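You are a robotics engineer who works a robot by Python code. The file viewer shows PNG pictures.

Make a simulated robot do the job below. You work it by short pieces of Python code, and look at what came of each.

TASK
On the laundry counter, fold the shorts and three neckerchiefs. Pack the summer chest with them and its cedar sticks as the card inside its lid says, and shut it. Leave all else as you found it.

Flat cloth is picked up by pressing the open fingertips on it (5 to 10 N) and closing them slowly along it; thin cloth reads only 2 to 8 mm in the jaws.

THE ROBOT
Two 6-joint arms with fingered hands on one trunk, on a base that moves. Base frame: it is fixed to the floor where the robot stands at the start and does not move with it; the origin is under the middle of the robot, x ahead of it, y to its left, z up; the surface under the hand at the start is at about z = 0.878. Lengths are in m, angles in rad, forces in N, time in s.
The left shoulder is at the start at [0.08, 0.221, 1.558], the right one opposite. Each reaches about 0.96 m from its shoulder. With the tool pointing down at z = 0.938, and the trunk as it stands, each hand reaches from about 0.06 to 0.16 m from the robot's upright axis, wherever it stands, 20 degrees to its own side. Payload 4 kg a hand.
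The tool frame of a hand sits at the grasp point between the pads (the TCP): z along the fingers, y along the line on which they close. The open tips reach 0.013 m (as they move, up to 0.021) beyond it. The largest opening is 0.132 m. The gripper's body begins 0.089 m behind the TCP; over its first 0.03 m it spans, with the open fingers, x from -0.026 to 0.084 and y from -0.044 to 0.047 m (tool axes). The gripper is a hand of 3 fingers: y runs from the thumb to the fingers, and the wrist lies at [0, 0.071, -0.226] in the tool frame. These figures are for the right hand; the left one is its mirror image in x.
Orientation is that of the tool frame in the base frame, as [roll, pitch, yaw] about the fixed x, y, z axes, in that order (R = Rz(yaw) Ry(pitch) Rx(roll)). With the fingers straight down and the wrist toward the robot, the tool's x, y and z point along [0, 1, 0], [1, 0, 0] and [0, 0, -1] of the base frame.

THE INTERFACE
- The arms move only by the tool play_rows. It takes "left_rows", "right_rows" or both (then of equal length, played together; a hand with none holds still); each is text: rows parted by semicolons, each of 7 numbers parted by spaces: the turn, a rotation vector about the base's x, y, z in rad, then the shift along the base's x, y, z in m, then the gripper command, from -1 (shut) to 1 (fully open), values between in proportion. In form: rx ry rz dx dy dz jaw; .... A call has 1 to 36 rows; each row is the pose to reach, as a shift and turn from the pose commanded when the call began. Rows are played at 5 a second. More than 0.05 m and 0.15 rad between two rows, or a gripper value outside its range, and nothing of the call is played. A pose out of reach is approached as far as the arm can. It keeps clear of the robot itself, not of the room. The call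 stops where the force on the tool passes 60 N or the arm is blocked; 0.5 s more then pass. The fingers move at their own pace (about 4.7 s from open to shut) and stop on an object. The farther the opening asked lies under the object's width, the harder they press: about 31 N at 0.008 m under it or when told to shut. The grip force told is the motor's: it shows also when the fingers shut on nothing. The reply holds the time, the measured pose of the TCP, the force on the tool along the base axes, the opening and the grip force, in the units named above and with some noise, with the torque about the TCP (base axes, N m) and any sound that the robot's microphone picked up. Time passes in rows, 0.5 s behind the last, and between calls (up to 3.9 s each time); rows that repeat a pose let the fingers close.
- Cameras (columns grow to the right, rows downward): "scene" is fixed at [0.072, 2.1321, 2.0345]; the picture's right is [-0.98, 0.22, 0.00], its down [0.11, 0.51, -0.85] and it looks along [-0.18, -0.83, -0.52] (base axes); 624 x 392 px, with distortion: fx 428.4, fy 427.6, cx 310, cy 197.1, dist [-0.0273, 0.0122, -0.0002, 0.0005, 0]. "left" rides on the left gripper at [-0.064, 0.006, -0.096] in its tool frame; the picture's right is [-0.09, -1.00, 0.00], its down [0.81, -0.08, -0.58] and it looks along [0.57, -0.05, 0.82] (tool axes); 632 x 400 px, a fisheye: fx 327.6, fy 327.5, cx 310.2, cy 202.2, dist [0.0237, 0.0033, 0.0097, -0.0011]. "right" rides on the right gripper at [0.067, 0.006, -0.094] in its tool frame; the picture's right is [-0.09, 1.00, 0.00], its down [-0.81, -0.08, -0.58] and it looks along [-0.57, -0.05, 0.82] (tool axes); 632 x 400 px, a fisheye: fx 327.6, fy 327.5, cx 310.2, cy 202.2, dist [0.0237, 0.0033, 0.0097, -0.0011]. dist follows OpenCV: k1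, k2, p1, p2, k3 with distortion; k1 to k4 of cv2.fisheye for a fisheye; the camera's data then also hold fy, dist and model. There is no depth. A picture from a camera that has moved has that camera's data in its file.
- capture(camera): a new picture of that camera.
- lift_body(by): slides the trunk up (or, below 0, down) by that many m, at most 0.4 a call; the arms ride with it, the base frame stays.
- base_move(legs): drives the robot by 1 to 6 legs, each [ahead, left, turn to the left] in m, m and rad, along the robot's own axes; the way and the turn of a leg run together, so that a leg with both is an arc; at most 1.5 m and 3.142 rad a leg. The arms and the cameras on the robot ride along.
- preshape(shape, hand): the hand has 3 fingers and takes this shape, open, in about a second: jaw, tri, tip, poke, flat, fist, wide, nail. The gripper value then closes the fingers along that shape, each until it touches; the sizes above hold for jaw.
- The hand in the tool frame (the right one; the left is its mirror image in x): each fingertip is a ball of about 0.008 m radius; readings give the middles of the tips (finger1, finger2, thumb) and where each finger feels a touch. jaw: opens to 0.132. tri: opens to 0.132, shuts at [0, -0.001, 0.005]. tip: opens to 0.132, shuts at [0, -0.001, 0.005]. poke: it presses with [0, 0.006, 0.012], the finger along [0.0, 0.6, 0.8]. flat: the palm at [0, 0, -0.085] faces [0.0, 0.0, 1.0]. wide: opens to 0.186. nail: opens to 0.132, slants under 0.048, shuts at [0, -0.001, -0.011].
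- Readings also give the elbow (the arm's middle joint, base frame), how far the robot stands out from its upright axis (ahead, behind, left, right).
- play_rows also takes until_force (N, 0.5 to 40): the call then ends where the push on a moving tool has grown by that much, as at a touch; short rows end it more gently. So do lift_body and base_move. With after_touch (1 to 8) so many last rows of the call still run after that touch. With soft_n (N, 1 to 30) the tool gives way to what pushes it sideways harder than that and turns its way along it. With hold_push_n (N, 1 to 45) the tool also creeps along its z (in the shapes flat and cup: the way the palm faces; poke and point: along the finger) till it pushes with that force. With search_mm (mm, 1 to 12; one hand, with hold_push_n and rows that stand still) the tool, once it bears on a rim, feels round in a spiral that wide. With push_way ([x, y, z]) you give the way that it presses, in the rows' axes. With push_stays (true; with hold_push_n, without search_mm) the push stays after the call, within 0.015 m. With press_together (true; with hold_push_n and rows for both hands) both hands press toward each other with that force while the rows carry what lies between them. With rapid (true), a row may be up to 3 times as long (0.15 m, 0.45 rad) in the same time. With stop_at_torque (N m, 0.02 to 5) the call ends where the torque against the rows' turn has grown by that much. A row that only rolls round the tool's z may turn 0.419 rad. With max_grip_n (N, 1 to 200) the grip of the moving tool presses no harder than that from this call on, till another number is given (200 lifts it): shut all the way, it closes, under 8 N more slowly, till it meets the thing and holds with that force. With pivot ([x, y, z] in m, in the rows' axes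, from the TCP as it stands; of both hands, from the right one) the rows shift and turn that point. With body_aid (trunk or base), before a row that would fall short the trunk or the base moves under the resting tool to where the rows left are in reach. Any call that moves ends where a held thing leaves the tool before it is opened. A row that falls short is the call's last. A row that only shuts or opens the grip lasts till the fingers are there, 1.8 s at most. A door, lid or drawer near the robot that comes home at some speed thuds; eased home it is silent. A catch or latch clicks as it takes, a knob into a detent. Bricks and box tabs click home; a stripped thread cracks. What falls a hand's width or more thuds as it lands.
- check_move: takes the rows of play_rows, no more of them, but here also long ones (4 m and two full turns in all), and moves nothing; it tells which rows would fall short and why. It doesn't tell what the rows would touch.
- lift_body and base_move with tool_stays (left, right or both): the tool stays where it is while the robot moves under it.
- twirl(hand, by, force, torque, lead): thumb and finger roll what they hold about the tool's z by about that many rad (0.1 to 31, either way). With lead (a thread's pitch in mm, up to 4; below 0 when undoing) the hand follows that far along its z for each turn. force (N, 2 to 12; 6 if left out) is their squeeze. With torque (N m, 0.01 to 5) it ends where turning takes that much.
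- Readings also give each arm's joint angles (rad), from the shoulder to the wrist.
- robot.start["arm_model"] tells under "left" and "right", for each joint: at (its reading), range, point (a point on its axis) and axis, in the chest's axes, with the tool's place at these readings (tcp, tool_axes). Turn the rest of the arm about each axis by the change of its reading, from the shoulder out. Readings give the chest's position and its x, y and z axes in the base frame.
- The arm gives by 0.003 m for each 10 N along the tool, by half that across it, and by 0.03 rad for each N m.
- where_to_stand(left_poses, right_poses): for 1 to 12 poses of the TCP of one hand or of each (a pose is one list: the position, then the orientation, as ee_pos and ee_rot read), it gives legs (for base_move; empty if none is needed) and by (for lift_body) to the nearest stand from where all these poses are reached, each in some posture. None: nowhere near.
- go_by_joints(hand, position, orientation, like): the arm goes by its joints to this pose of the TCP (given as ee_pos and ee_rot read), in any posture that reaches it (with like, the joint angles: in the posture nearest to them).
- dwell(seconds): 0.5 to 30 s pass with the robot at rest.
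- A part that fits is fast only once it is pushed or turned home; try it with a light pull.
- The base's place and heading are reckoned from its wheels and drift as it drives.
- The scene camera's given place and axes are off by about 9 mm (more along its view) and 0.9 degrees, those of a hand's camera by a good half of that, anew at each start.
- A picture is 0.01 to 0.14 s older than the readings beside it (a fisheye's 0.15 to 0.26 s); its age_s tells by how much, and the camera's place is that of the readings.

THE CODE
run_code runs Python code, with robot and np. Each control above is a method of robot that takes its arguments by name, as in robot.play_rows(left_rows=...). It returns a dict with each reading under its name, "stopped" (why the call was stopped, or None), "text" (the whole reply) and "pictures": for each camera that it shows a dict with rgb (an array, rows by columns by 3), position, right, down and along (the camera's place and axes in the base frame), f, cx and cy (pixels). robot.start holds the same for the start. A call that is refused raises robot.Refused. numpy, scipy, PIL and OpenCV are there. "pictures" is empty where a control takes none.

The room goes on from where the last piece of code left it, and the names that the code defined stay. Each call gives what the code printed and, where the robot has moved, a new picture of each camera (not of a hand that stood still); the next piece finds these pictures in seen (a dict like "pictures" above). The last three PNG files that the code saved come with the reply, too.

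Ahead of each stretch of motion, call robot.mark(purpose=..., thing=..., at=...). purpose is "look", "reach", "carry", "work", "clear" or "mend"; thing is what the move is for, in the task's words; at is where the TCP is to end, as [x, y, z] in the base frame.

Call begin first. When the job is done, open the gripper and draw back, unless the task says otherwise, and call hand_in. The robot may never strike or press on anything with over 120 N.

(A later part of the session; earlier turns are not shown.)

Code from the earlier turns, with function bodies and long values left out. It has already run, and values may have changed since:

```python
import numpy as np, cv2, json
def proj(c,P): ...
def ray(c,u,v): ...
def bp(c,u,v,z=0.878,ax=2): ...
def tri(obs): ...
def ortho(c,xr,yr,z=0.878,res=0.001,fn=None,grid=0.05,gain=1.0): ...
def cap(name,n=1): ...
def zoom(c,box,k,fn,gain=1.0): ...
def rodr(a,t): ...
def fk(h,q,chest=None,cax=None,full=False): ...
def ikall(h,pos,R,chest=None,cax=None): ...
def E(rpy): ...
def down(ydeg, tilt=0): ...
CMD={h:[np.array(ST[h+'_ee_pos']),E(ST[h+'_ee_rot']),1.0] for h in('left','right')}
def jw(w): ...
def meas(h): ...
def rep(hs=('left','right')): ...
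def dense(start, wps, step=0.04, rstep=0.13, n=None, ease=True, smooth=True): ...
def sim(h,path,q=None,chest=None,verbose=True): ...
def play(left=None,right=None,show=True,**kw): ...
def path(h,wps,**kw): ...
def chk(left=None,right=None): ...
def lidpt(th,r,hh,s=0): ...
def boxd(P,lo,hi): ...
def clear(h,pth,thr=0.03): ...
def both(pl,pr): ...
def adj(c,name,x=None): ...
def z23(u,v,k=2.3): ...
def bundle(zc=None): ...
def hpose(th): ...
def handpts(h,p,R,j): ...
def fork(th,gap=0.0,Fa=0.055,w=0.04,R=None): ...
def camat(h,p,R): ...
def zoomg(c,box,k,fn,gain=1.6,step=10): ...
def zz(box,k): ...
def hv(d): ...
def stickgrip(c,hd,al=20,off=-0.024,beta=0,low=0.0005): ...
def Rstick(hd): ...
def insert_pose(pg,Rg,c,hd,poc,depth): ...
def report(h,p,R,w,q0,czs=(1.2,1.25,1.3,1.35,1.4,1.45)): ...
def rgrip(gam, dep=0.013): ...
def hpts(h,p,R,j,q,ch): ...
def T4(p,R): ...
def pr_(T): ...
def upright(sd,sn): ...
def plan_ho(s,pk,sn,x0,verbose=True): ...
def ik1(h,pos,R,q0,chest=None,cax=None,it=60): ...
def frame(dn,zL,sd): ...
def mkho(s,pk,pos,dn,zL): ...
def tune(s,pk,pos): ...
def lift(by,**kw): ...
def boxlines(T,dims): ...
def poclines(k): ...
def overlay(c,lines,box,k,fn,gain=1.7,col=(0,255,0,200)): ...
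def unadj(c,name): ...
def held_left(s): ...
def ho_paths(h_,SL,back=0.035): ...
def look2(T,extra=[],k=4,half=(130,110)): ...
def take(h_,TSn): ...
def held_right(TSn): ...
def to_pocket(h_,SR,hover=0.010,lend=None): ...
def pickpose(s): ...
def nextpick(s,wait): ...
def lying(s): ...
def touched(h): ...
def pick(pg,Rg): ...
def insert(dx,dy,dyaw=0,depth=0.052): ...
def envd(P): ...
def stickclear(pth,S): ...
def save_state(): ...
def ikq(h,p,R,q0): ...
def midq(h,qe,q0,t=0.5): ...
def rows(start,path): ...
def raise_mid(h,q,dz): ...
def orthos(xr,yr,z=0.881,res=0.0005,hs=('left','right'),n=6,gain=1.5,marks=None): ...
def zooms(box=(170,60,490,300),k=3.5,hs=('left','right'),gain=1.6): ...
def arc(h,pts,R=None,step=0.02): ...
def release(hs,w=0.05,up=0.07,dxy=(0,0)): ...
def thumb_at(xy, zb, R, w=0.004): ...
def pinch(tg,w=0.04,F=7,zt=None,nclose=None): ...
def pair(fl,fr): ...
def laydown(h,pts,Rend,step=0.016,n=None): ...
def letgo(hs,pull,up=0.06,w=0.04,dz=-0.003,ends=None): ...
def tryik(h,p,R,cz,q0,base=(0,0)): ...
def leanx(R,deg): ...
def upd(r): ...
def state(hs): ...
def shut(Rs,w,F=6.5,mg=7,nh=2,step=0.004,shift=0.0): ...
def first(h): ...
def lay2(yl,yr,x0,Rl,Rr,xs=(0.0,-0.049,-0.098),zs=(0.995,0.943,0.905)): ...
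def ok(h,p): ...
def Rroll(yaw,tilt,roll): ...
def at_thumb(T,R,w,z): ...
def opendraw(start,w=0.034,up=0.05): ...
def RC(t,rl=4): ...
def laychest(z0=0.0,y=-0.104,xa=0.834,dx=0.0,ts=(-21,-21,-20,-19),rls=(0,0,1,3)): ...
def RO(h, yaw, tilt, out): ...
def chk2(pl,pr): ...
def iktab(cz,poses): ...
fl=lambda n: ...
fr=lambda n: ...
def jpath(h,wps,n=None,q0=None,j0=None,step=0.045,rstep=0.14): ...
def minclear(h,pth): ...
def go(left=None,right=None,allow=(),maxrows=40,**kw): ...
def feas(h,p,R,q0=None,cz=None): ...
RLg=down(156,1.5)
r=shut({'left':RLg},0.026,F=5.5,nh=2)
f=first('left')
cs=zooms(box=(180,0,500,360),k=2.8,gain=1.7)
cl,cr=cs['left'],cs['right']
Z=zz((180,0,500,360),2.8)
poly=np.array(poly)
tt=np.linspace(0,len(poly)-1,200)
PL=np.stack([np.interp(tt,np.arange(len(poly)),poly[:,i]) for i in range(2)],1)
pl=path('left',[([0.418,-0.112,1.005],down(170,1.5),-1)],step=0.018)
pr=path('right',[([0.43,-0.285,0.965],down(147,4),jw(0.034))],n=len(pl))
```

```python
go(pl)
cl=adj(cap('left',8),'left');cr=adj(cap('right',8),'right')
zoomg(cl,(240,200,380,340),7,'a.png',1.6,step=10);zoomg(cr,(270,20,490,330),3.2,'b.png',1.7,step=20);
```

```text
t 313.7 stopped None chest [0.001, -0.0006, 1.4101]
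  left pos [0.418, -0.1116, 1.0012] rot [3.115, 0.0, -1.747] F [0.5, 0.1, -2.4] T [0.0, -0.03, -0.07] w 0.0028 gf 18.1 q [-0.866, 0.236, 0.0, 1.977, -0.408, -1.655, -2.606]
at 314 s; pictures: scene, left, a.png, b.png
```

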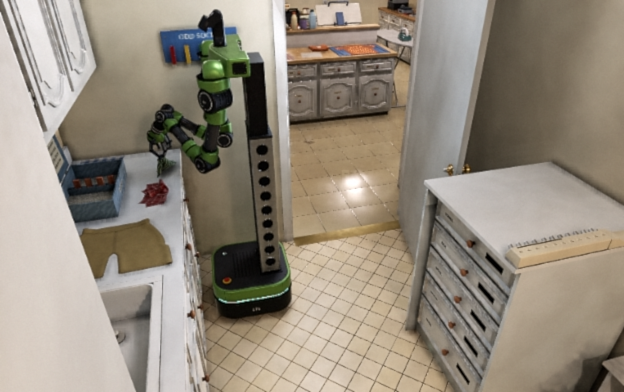

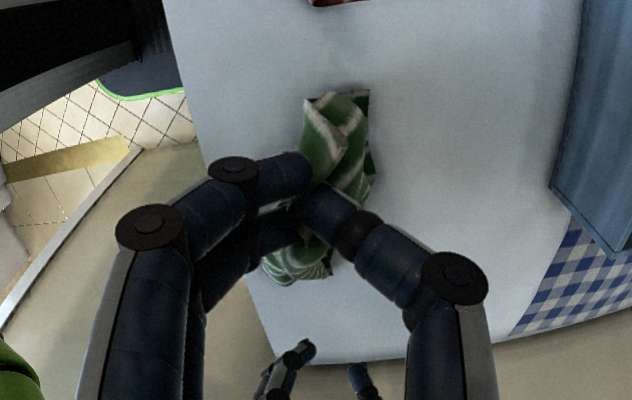

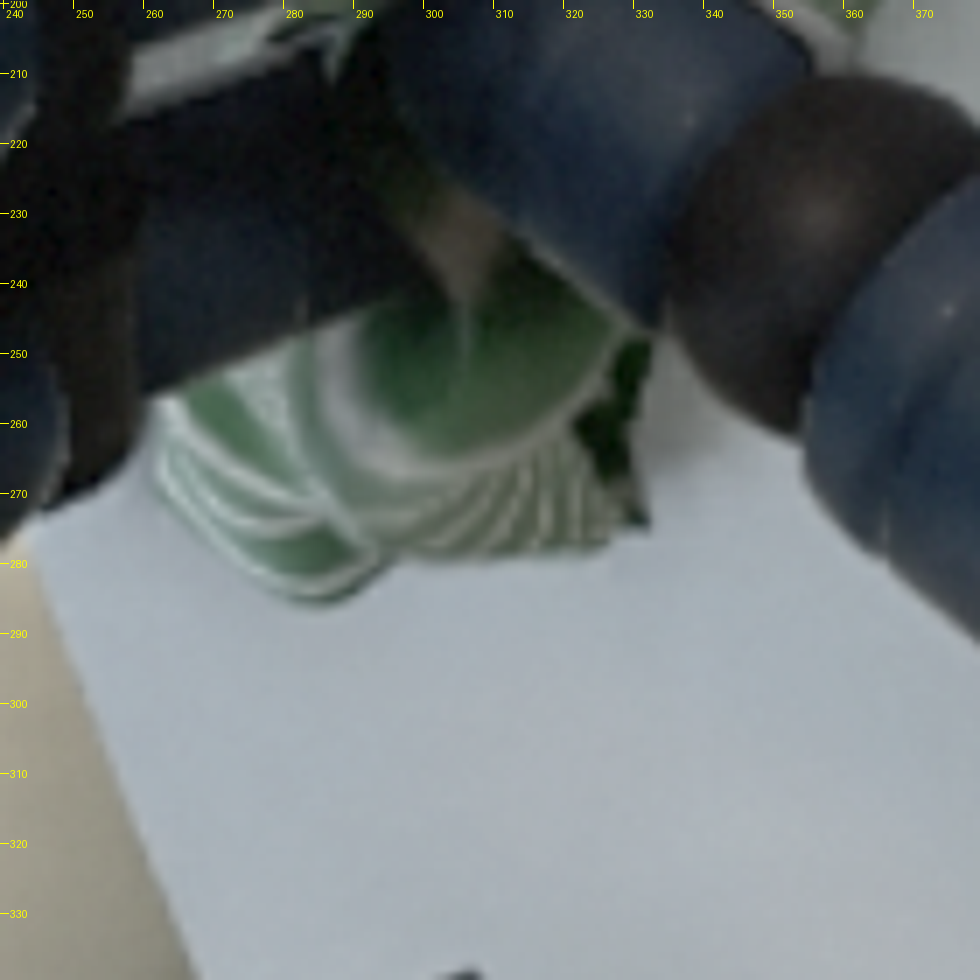

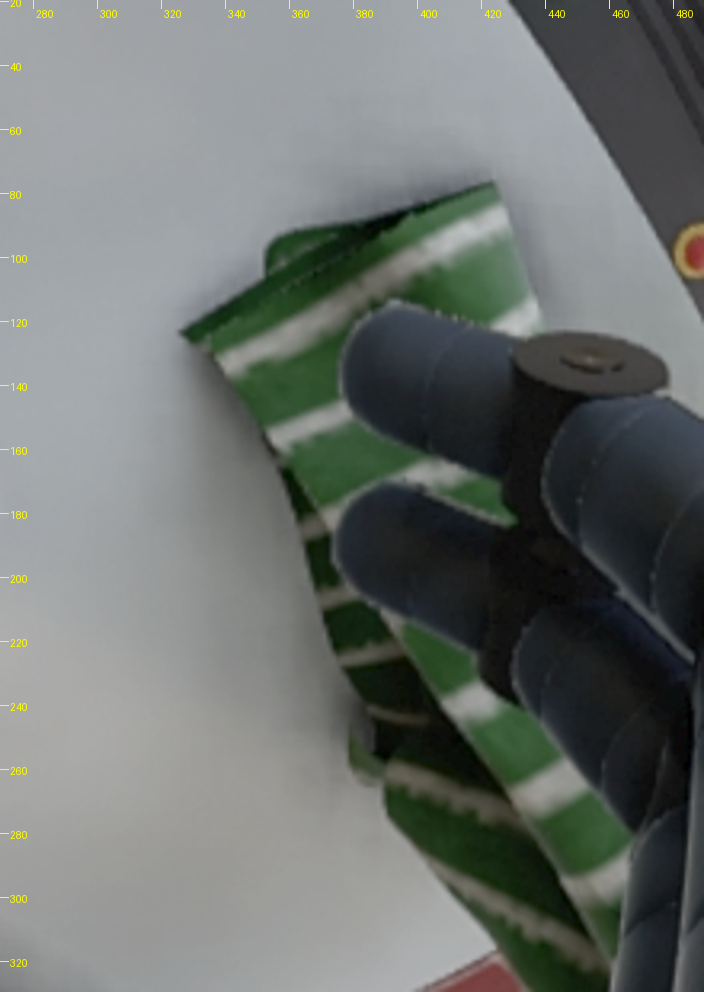

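```python
print(np.round(bp(cr,334,127,0.885),4),np.round(bp(cr,326,123,0.882),4),np.round(bp(cr,424,76,0.895),4))
for p in ((338,135),(355,158),(372,186),(392,213),(410,242),(431,272),(448,300)):
    print(p,np.round(bp(cr,*p,0.421,0),4),np.round(proj(cl,bp(cr,*p,0.421,0)[None])[0],1))
for p in ((365,186),(372,208),(377,227),(386,243)): print('hem',np.round(bp(cr,*p,0.882),4))
for yw in (145,150,155,160):
    print(yw,[(t,o,feas('right',[0.418,-0.235,0.91],RO('right',yw,t,o)) is not None) for t in (0,10,20) for o in (0,10,20)])
```

```text
[ 0.4248 -0.2743  0.885 ] [ 0.4277 -0.2786  0.882 ] [ 0.3619 -0.272   0.895 ]
(338, 135) [ 0.421  -0.2777  0.9091] [328.3 294.7]
(355, 158) [ 0.421  -0.262   0.9133] [327.7 287.1]
(372, 186) [ 0.421  -0.2475  0.925 ] [327.2 286.5]
(392, 213) [ 0.421  -0.2267  0.9285] [326.1 272.3]
(410, 242) [ 0.421  -0.2088  0.9384] [325.1 265.2]
(431, 272) [ 0.421  -0.1818  0.9438] [323.1 241.6]
(448, 300) [ 0.421  -0.1595  0.9536] [321.2 223.8]
hem [ 0.4351 -0.2238  0.882 ]
hem [ 0.4418 -0.2042  0.882 ]
hem [ 0.4487 -0.1861  0.882 ]
hem [ 0.4519 -0.1668  0.882 ]
145 [(0, 0, True), (0, 10, False), (0, 20, False), (10, 0, True), (10, 10, False), (10, 20, False), (20, 0, False), (20, 10, False), (20, 20, False)]
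150 [(0, 0, True), (0, 10, False), (0, 20, False), (10, 0, False), (10, 10, False), (10, 20, False), (20, 0, False), (20, 10, False), (20, 20, False)]
155 [(0, 0, True), (0, 10, False), (0, 20, False), (10, 0, False), (10, 10, False), (10, 20, False), (20, 0, False), (20, 10, False), (20, 20, False)]
160 [(0, 0, False), (0, 10, False), (0, 20, False), (10, 0, False), (10, 10, False), (10, 20, False), (20, 0, False), (20, 10, False), (20, 20, False)]
at 314 s; pictures: none, as the robot has not moved
```

```python
P=bp(cr,334,127,0.886);o=cr['position']
for p,d in (((338,135),0.007),((355,158),0.0197),((372,186),0.0197),((392,213),0.0197),((410,242),0.0197),((431,272),0.0197),((448,300),0.0197)):
    r_=ray(cr,*p);r_=r_/np.linalg.norm(r_);b=(P-o)@r_;h2=d*d-np.linalg.norm(P-o-b*r_)**2
    t=tri([(cl,325,277),(cr,*p)])
    P=o+(b-np.sqrt(max(h2,0)))*r_ if False else P
    print(p,np.round(t[0],4),round(t[1][0],4))
print(cr['position'],cl['position'])
```

```text
(338, 135) [ 0.4213 -0.2714  0.8936] 0.0029
(355, 158) [ 0.4208 -0.258   0.9054] 0.0019
(372, 186) [ 0.421  -0.2434  0.9186] 0.0015
(392, 213) [ 0.4202 -0.2289  0.9313] 0.0001
(410, 242) [ 0.4201 -0.2145  0.9443] 0.0006
(431, 272) [ 0.4192 -0.199   0.958 ] 0.002
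(448, 300) [ 0.4189 -0.1848  0.9708] 0.0028
[ 0.3851 -0.3428  1.0775] [ 0.4271 -0.0434  1.0998]
at 314 s; pictures: none, as the robot has not moved
```

```python
robot.mark(purpose="mend",thing="green neckerchief",at=[0.409,-0.246,0.903])
RRg=down(154,1.0)
pr=path('right',[([0.410,-0.262,0.945],down(150,1),jw(0.05)),([0.409,-0.246,0.903],RRg,jw(0.05))],step=0.018)
both([tuple(CMD['left'])],pr);go(right=pr);state(['right'])
cs=zooms(box=(180,40,500,340),k=3,gain=1.7)
```

```text
arms apart: (0.031, 4, (np.int64(12), np.int64(13)))
t 315.6 stopped None chest [0.001, -0.0005, 1.4101]
  right pos [0.4088, -0.246, 0.9026] rot [3.129, 0.003, -2.028] F [0.1, -0.1, 0.7] T [0.02, 0.02, 0.02] w 0.0492 gf 0.1 q [-0.017, -0.274, 0.0, 2.222, 2.841, 1.328, 0.454]
  right z [0.4088, -0.246, 0.9026] F [0.1, -0.1, 0.7] w 0.0492 gf 0.1 [[0.0122, 0.0331, 0.0052], [-0.0125, 0.0329, 0.0047], [0.001, -0.0334, 0.0045]] {}
at 316 s; pictures: scene, right, a.png, b.png
```

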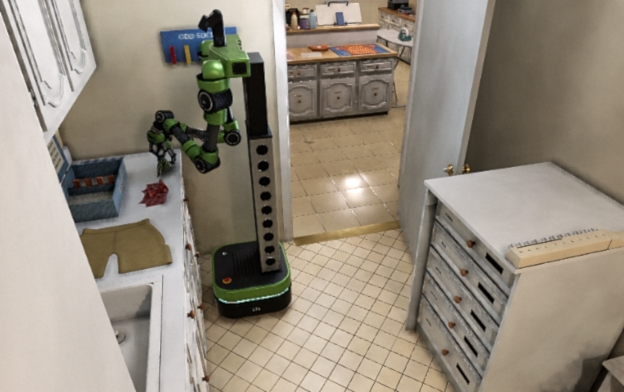

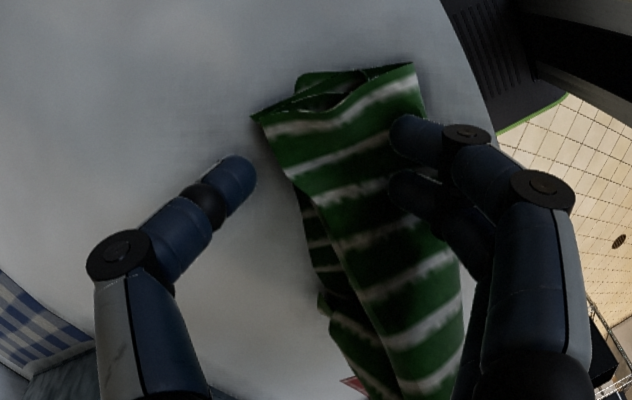

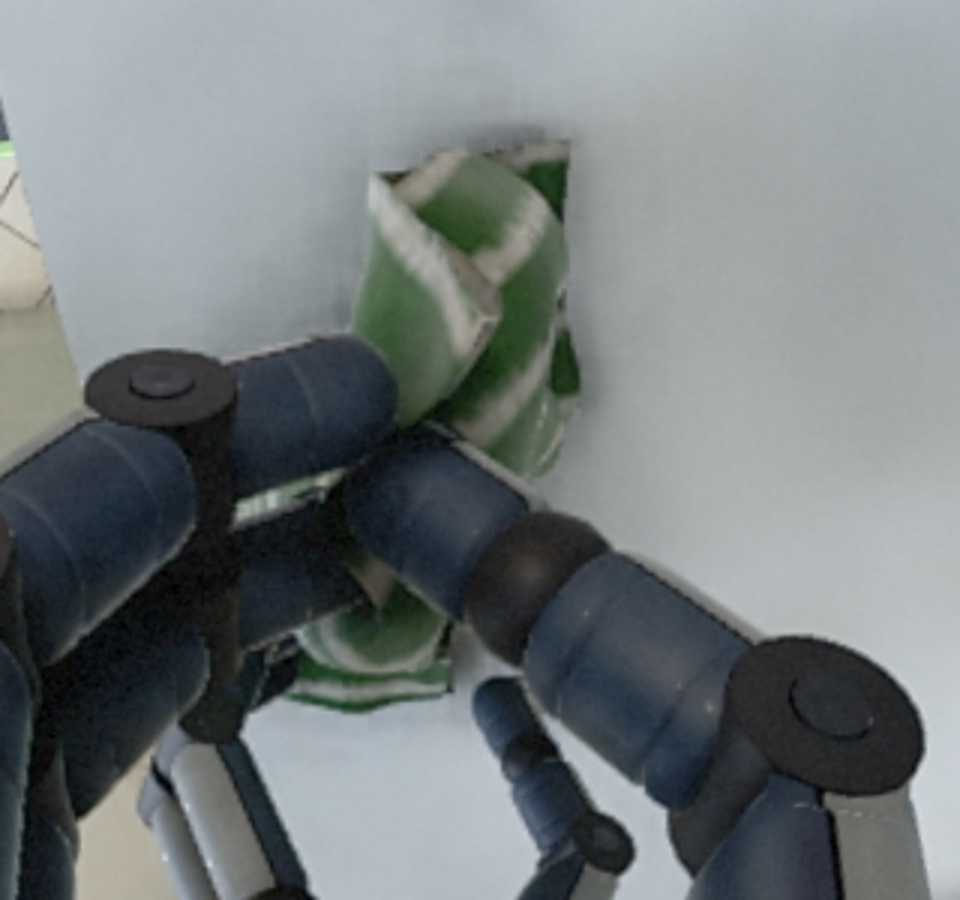

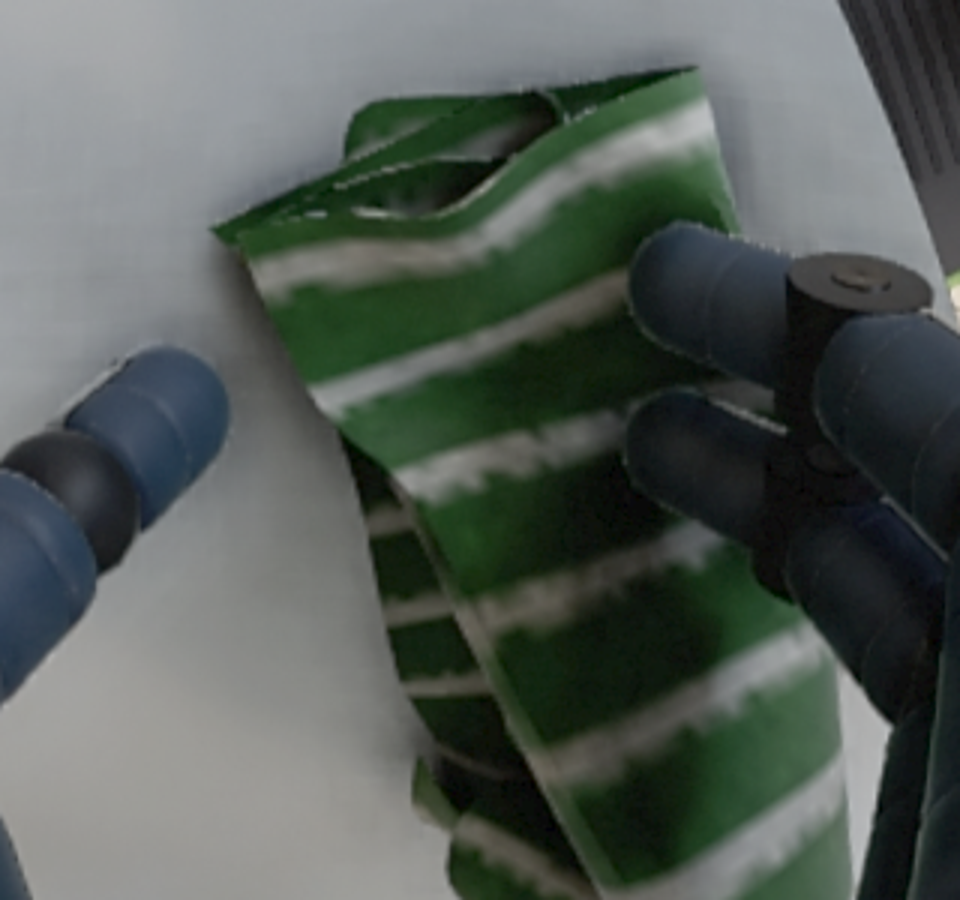

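```python
p,R,j=CMD['right']
ws=np.linspace(0.05,0,12)[1:]
pr=[(p+np.array([-0.004,0.007,0.001])*min(1,(i+1)/5),R,jw(x)) for i,x in enumerate(ws)];pr+=[pr[-1]]
go(right=pr,max_grip_n=10);state(['right','left'])
cs=zooms(box=(180,40,500,340),k=3,gain=1.7,hs=('right',))
```

```text
t 319.9 stopped None chest [0.001, -0.0005, 1.4101]
  right pos [0.4049, -0.2389, 0.9037] rot [3.131, 0.003, -2.028] F [0.3, -0.3, 0.0] T [0.03, 0.03, 0.01] w 0.0007 gf 9.8 q [-0.044, -0.284, 0.0, 2.234, 2.826, 1.335, 0.48]
  right z [0.4049, -0.2389, 0.9037] F [0.3, -0.3, 0.0] w 0.0007 gf 9.8 [[0.0118, 0.0047, 0.0046], [-0.0126, 0.0047, 0.0026], [-0.0003, -0.0031, 0.0009]] {'right_mean force': [0.33, -0.32, 0.1]}
  left z [0.4181, -0.1116, 1.0011] F [0.7, -0.2, -2.3] w 0.0028 gf 18.4 [[-0.0119, 0.0054, 0.0036], [0.0125, 0.005, 0.0043], [0.0004, -0.0058, 0.0005]] {'left_mean force': [0.39, 0.16, -2.4]}
at 320 s; pictures: scene, right, a.png
```

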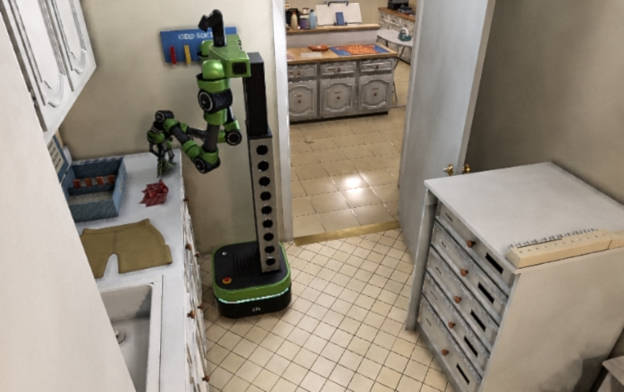

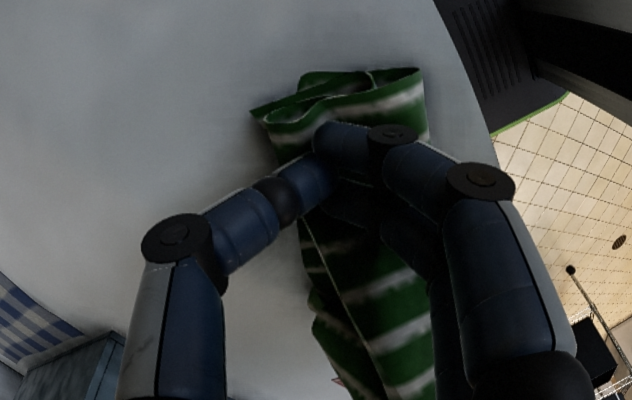

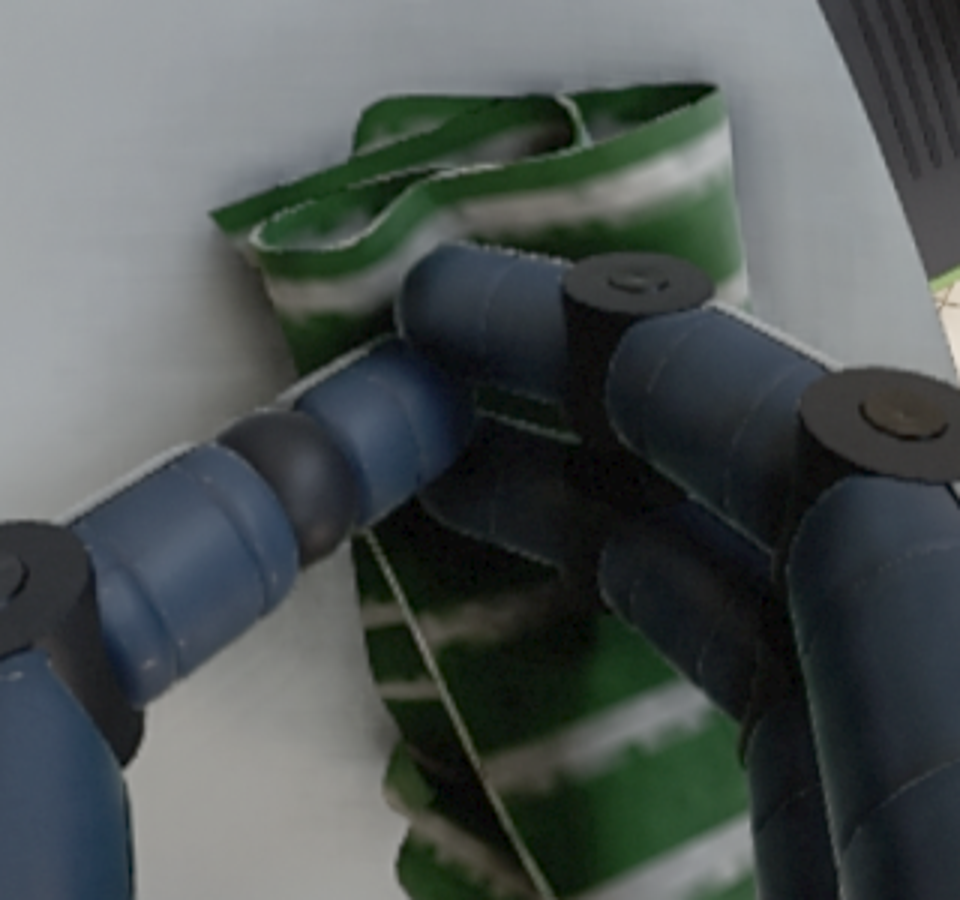

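```python
robot.mark(purpose="mend",thing="green neckerchief",at=[0.405,-0.235,0.945])
p,R,j=CMD['right']
Rs=down(150,1.0)
pr=path('right',[(p+[0,-0.012,0.025],R,jw(0.02)),([0.402,-0.248,0.955],Rs,jw(0.085))],n=15)
pr=[(a,b,jw(w)) for (a,b,c),w in zip(pr,np.linspace(0.01,0.085,15))]
pr=[pr[min(len(pr)-1,3*i+2)][:2]+(pr[i][2],) for i in range(15)]
both([tuple(CMD['left'])],pr);go(right=pr)
cl=adj(cap('left',8),'left');cr=adj(cap('right',8),'right')
zoomg(cl,(240,200,380,340),7,'a.png',1.6,step=10);zoomg(cr,(240,20,460,330),3.2,'b.png',1.7,step=20);
```

```text
arms apart: (0.021, 14, (np.int64(13), np.int64(13)))
t 325.2 stopped None chest [0.001, -0.0006, 1.4101]
  right pos [0.4013, -0.2483, 0.9543] rot [3.129, 0.007, -2.096] F [0.6, -0.1, -0.1] T [0.02, 0.09, -0.01] w 0.0849 gf 0.0 q [-0.023, -0.237, 0.0, 2.353, 2.808, 1.504, 0.468]
at 325 s; pictures: scene, right, a.png, b.png
```

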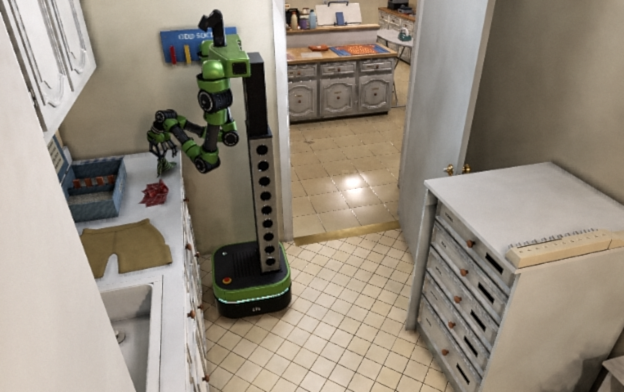

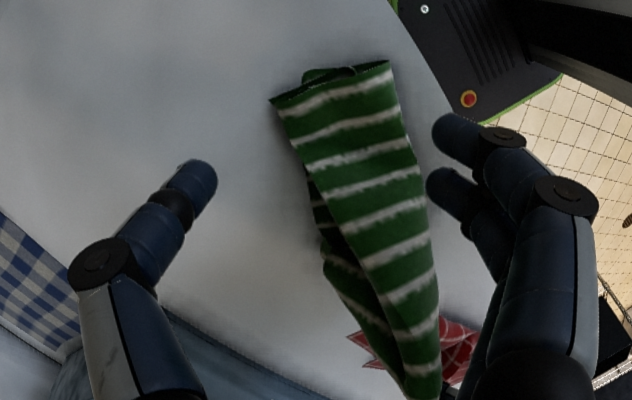

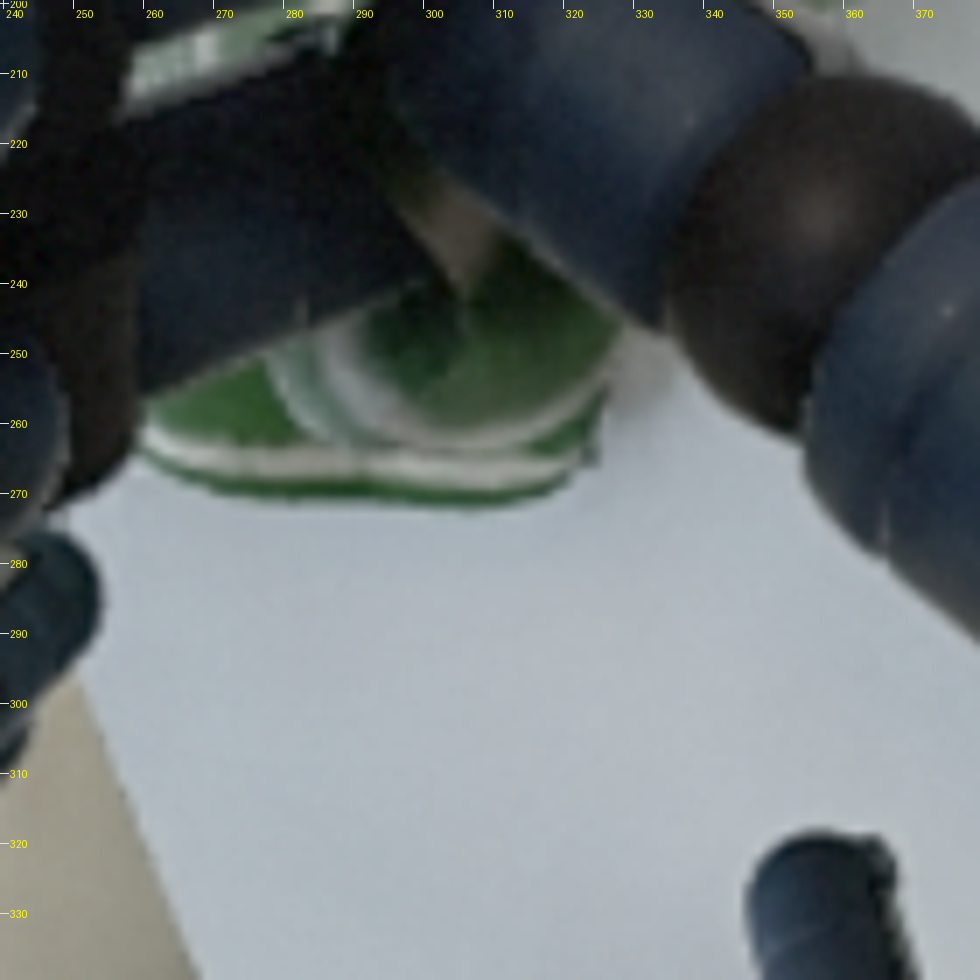

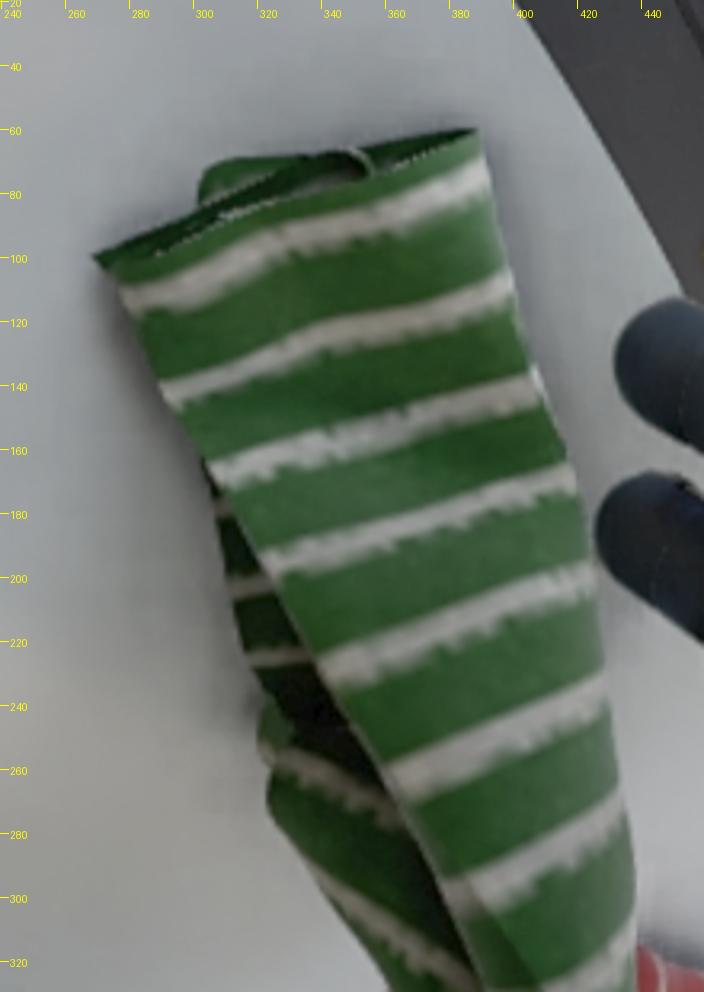

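```python
o=cr['position']
for z0 in (0.888,0.894):
    P=bp(cr,279,113,z0);out=[P]
    for p in ((292,142),(306,167),(323,196),(340,228),(360,263),(380,297)):
        d=0.0197;r_=ray(cr,*p);r_=r_/np.linalg.norm(r_);b=(P-o)@r_;h2=d*d-np.linalg.norm(P-o-b*r_)**2
        P=o+(b-np.sqrt(max(h2,0)))*r_;out.append(P)
    print(np.round(out,3).tolist());print(np.round(proj(cl,np.array(out)),0).tolist())
print('near',[np.round(bp(cr,*p,z),3) for p,z in (((392,73),0.892),((407,138),0.90),((420,170),0.905))])
```

```text
[[0.419, -0.259, 0.888], [0.419, -0.246, 0.903], [0.416, -0.238, 0.92], [0.413, -0.23, 0.938], [0.409, -0.224, 0.956], [0.405, -0.219, 0.975], [0.4, -0.22, 0.994]]
[[325.0, 264.0], [325.0, 266.0], [321.0, 275.0], [316.0, 285.0], [310.0, 299.0], [302.0, 317.0], [292.0, 343.0]]
[[0.417, -0.261, 0.894], [0.417, -0.249, 0.909], [0.414, -0.241, 0.927], [0.41, -0.234, 0.945], [0.406, -0.23, 0.964], [0.402, -0.227, 0.983], [0.396, -0.23, 1.002]]
[[324.0, 270.0], [323.0, 274.0], [318.0, 284.0], [312.0, 296.0], [306.0, 313.0], [297.0, 335.0], [287.0, 362.0]]
near [array([ 0.357, -0.245,  0.892]), array([ 0.368, -0.213,  0.9  ]), array([ 0.37 , -0.194,  0.905])]
at 325 s; pictures: none, as the robot has not moved
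```

```python
for lp in ((322,267),(322,258)):
    Ps=np.array([tri([(cl,*lp),(cr,*p)])[0] for p in ((279,113),(292,142),(306,167),(323,196),(340,228),(360,263),(380,297))])
    print(np.round(Ps,3).tolist(),np.round(np.linalg.norm(np.diff(Ps,axis=0),axis=1),4))
```

```text
[[0.417, -0.26, 0.891], [0.418, -0.247, 0.904], [0.418, -0.235, 0.915], [0.417, -0.223, 0.926], [0.418, -0.21, 0.938], [0.417, -0.196, 0.951], [0.417, -0.183, 0.964]] [0.0186 0.0154 0.0171 0.0176 0.0191 0.0186]
[[0.419, -0.257, 0.882], [0.419, -0.244, 0.896], [0.419, -0.232, 0.908], [0.419, -0.219, 0.92], [0.419, -0.206, 0.933], [0.418, -0.192, 0.947], [0.418, -0.178, 0.961]] [0.0197 0.0163 0.0179 0.0184 0.0198 0.0192]
at 325 s; pictures: none, as the robot has not moved
```

```python
Rs=down(158,1.0);W=0.08
def th(P,w=W,R=None):
    R=Rs if R is None else R
    return (np.array(P)-R@np.array([0,-(w/2+0.0085),0.0042]),R,jw(w))
pr=path('right',[th((0.445,-0.245,0.935),R=down(154,1)),th((0.443,-0.231,0.903))],step=0.018)
pr+=dense(pr[-1],[th((0.423,-0.229,0.902)),th((0.409,-0.231,0.914)),th((0.394,-0.236,0.929)),th((0.383,-0.240,0.937))],step=0.011)
pl=path('left',[(CMD['left'][0],RO('left',172,1.5,20),-1)],n=4)
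clear('right',pr);clear('left',pl);both(pl,pr);print(chk2(pl+[pl[-1]]*(len(pr)-len(pl)),pr))
```

```text
right n 13 bad rows [] maxerr 0.0002 max dq 0.05 qend [-0.12 -0.44  2.46  2.83  1.41  0.46] q5 range 1.35 1.51 wrist [ 0.28 -0.21  1.13] [ 0.34 -0.19  1.18]
   near: {'counter': (0.016, 'th', 6)}
left n 4 bad rows [] maxerr 0.0000 max dq 0.10 qend [-0.71  0.12  2.1  -0.12 -1.49 -2.47] q5 range -1.64 -1.49 wrist [ 0.36 -0.09  1.22] [ 0.36 -0.03  1.23]
   near: {}
   arms apart: (0.027, 0, (np.int64(13), np.int64(13)))
every row is in reach
at 325 s; pictures: scene
```

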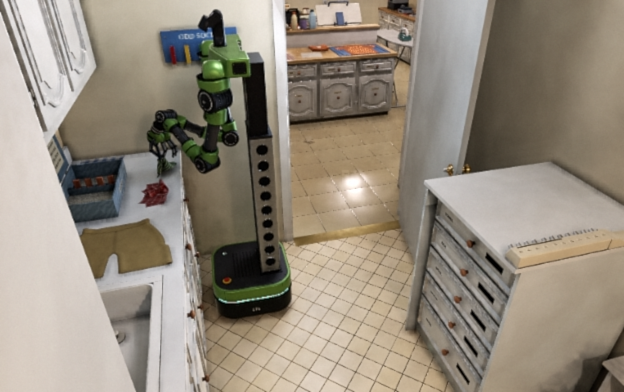

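```python
robot.mark(purpose="mend",thing="green neckerchief",at=np.round(pr[-1][0],3).tolist())
go(pl,pr);state(['right'])
cs=zooms(box=(140,20,500,340),k=3,gain=1.7)
```

```text
t 328.4 stopped None chest [0.0008, -0.0004, 1.4101]
  left pos [0.4176, -0.1114, 1.0016] rot [3.114, -0.346, -1.704] F [-0.6, -0.4, -2.4] T [-0.01, -0.2, -0.01] w 0.0028 gf 18.2 q [-0.717, 0.112, 0.0, 2.101, -0.122, -1.478, -2.473]
  right pos [0.3378, -0.222, 0.9417] rot [3.128, 0.0, -1.96] F [0.2, 0.4, -0.3] T [-0.06, 0.03, -0.01] w 0.0798 gf 0.1 q [-0.127, -0.45, 0.0, 2.464, 2.82, 1.405, 0.469]
  right z [0.3378, -0.222, 0.9417] F [0.2, 0.4, -0.3] w 0.0798 gf 0.1 [[0.0118, 0.0475, 0.0052], [-0.0123, 0.0475, 0.0056], [-0.0001, -0.0492, 0.0034]] {}
at 328 s; pictures: scene, right, left, a.png, b.png
```

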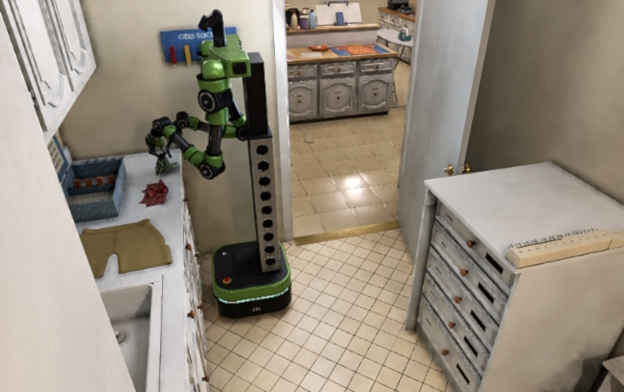

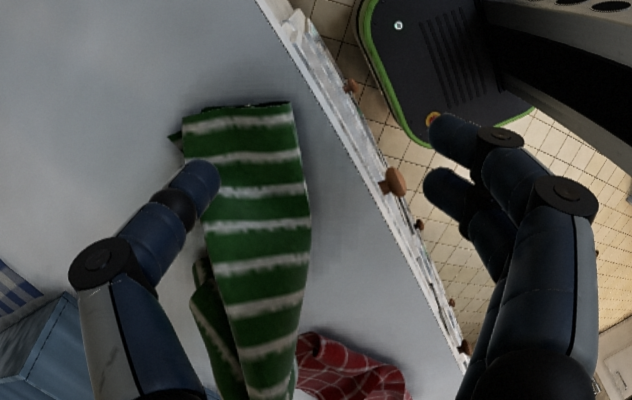

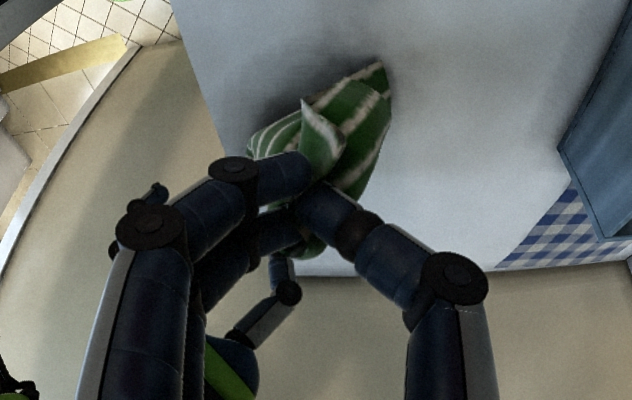

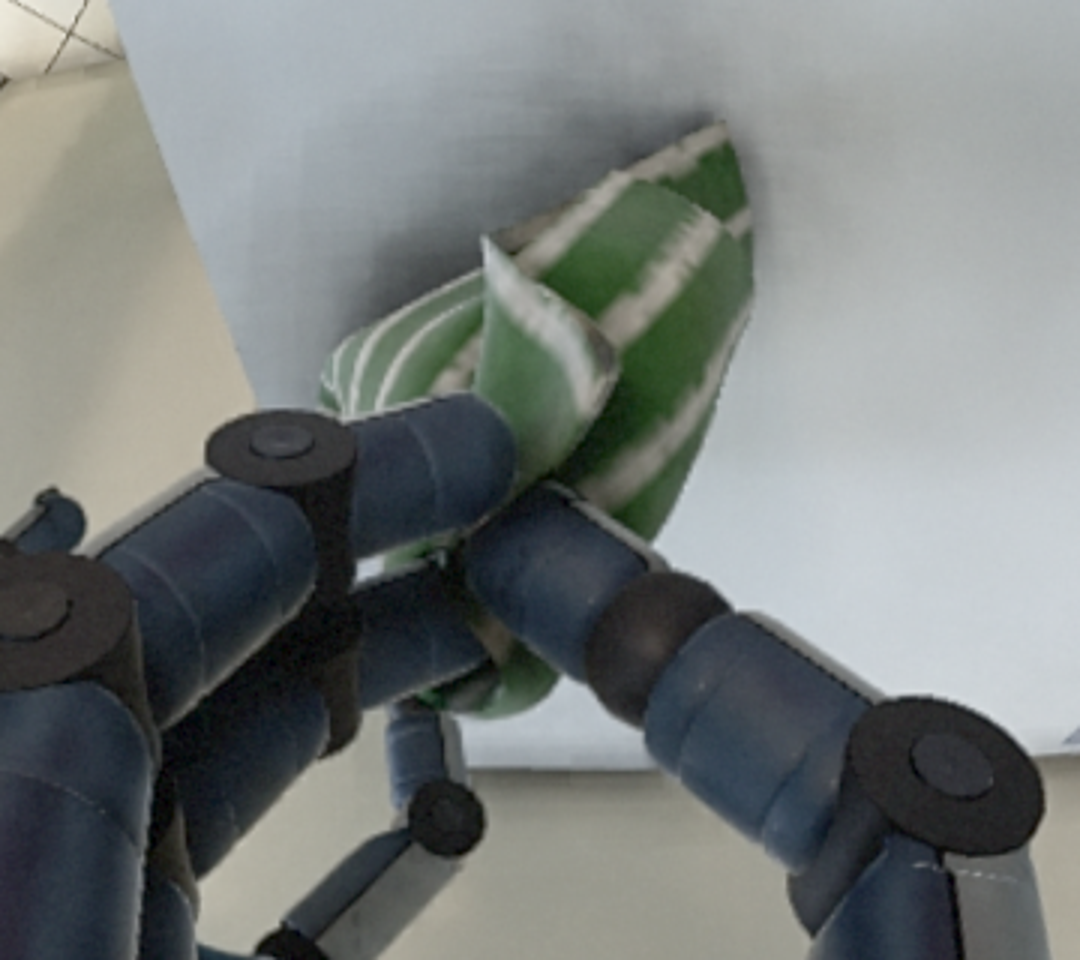

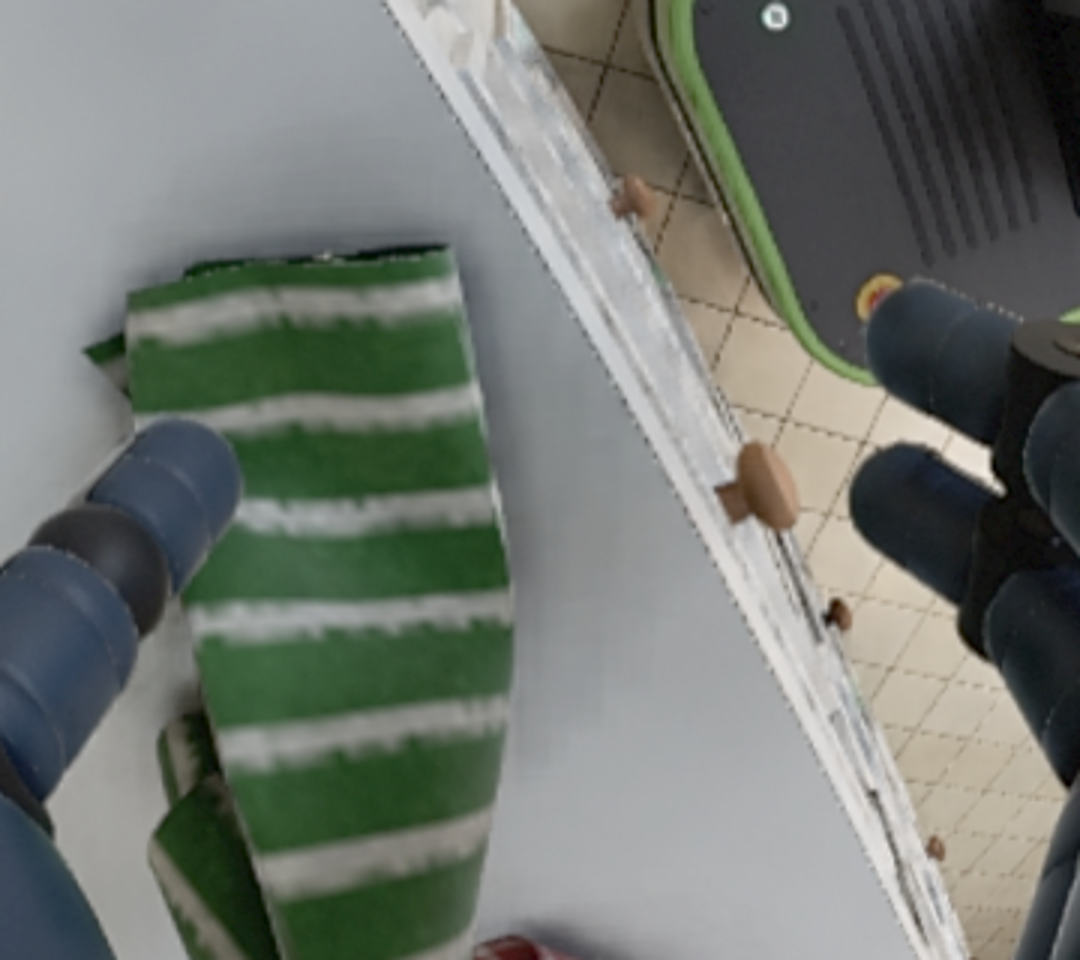

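```python
robot.mark(purpose="mend",thing="green neckerchief",at=[0.555,-0.135,1.16])
pr=path('right',[([0.36,-0.27,0.975],down(148,0),jw(0.06)),([0.43,-0.325,0.985],down(138,-4),jw(0.036))],n=11)
pl=[tuple(CMD['left'])]*2+jpath('left',[([0.45,-0.125,1.09],RO('left',174,-4,8),-1),([0.555,-0.135,1.165],RO('left',174,-8,-10),-1)],step=0.025)
clear('left',pl);clear('right',pr);both(pl,pr);go(pl,pr)
cl=adj(cap('left',8),'left');cr=adj(cap('right',8),'right')
zoom(cl,(180,0,480,300),3,'a.png',1.6);zoom(cr,(140,140,500,400),3,'b.png',1.7)
sc=cap('scene',8);zoom(sc,(100,100,200,200),9,'c.png',1.3);
```

```text
left n 12 bad rows [] maxerr 0.0000 max dq 0.12 qend [-0.8   0.71  1.68 -0.62 -1.72 -2.82] q5 range -1.72 -1.49 wrist [ 0.36 -0.16  1.22] [ 0.45 -0.03  1.38]
   near: {}
right n 11 bad rows [] maxerr 0.0001 max dq 0.05 qend [ 0.16 -0.12  2.33  2.75  1.53  0.45] q5 range 1.43 1.54 wrist [ 0.28 -0.27  1.17] [ 0.37 -0.2   1.21]
   near: {}
   arms apart: (0.087, 4, (np.int64(13), np.int64(13)))
t 331.9 stopped None chest [0.0014, -0.0008, 1.4101]
  left pos [0.5552, -0.1343, 1.1614] rot [-3.003, 0.175, -1.653] F [0.6, 0.6, -2.2] T [-0.04, -0.09, -0.07] w 0.003 gf 17.7 q [-0.803, 0.703, 0.0, 1.688, -0.625, -1.724, -2.815]
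  right pos [0.4298, -0.3247, 0.9847] rot [-3.072, 0.0, -2.3] F [-0.1, 0.0, 0.2] T [-0.02, -0.01, 0.0] w 0.0363 gf 0.0 q [0.159, -0.127, 0.0, 2.334, 2.756, 1.524, 0.45]
at 333 s; pictures: scene, right, left, a.png, b.png, c.png
```

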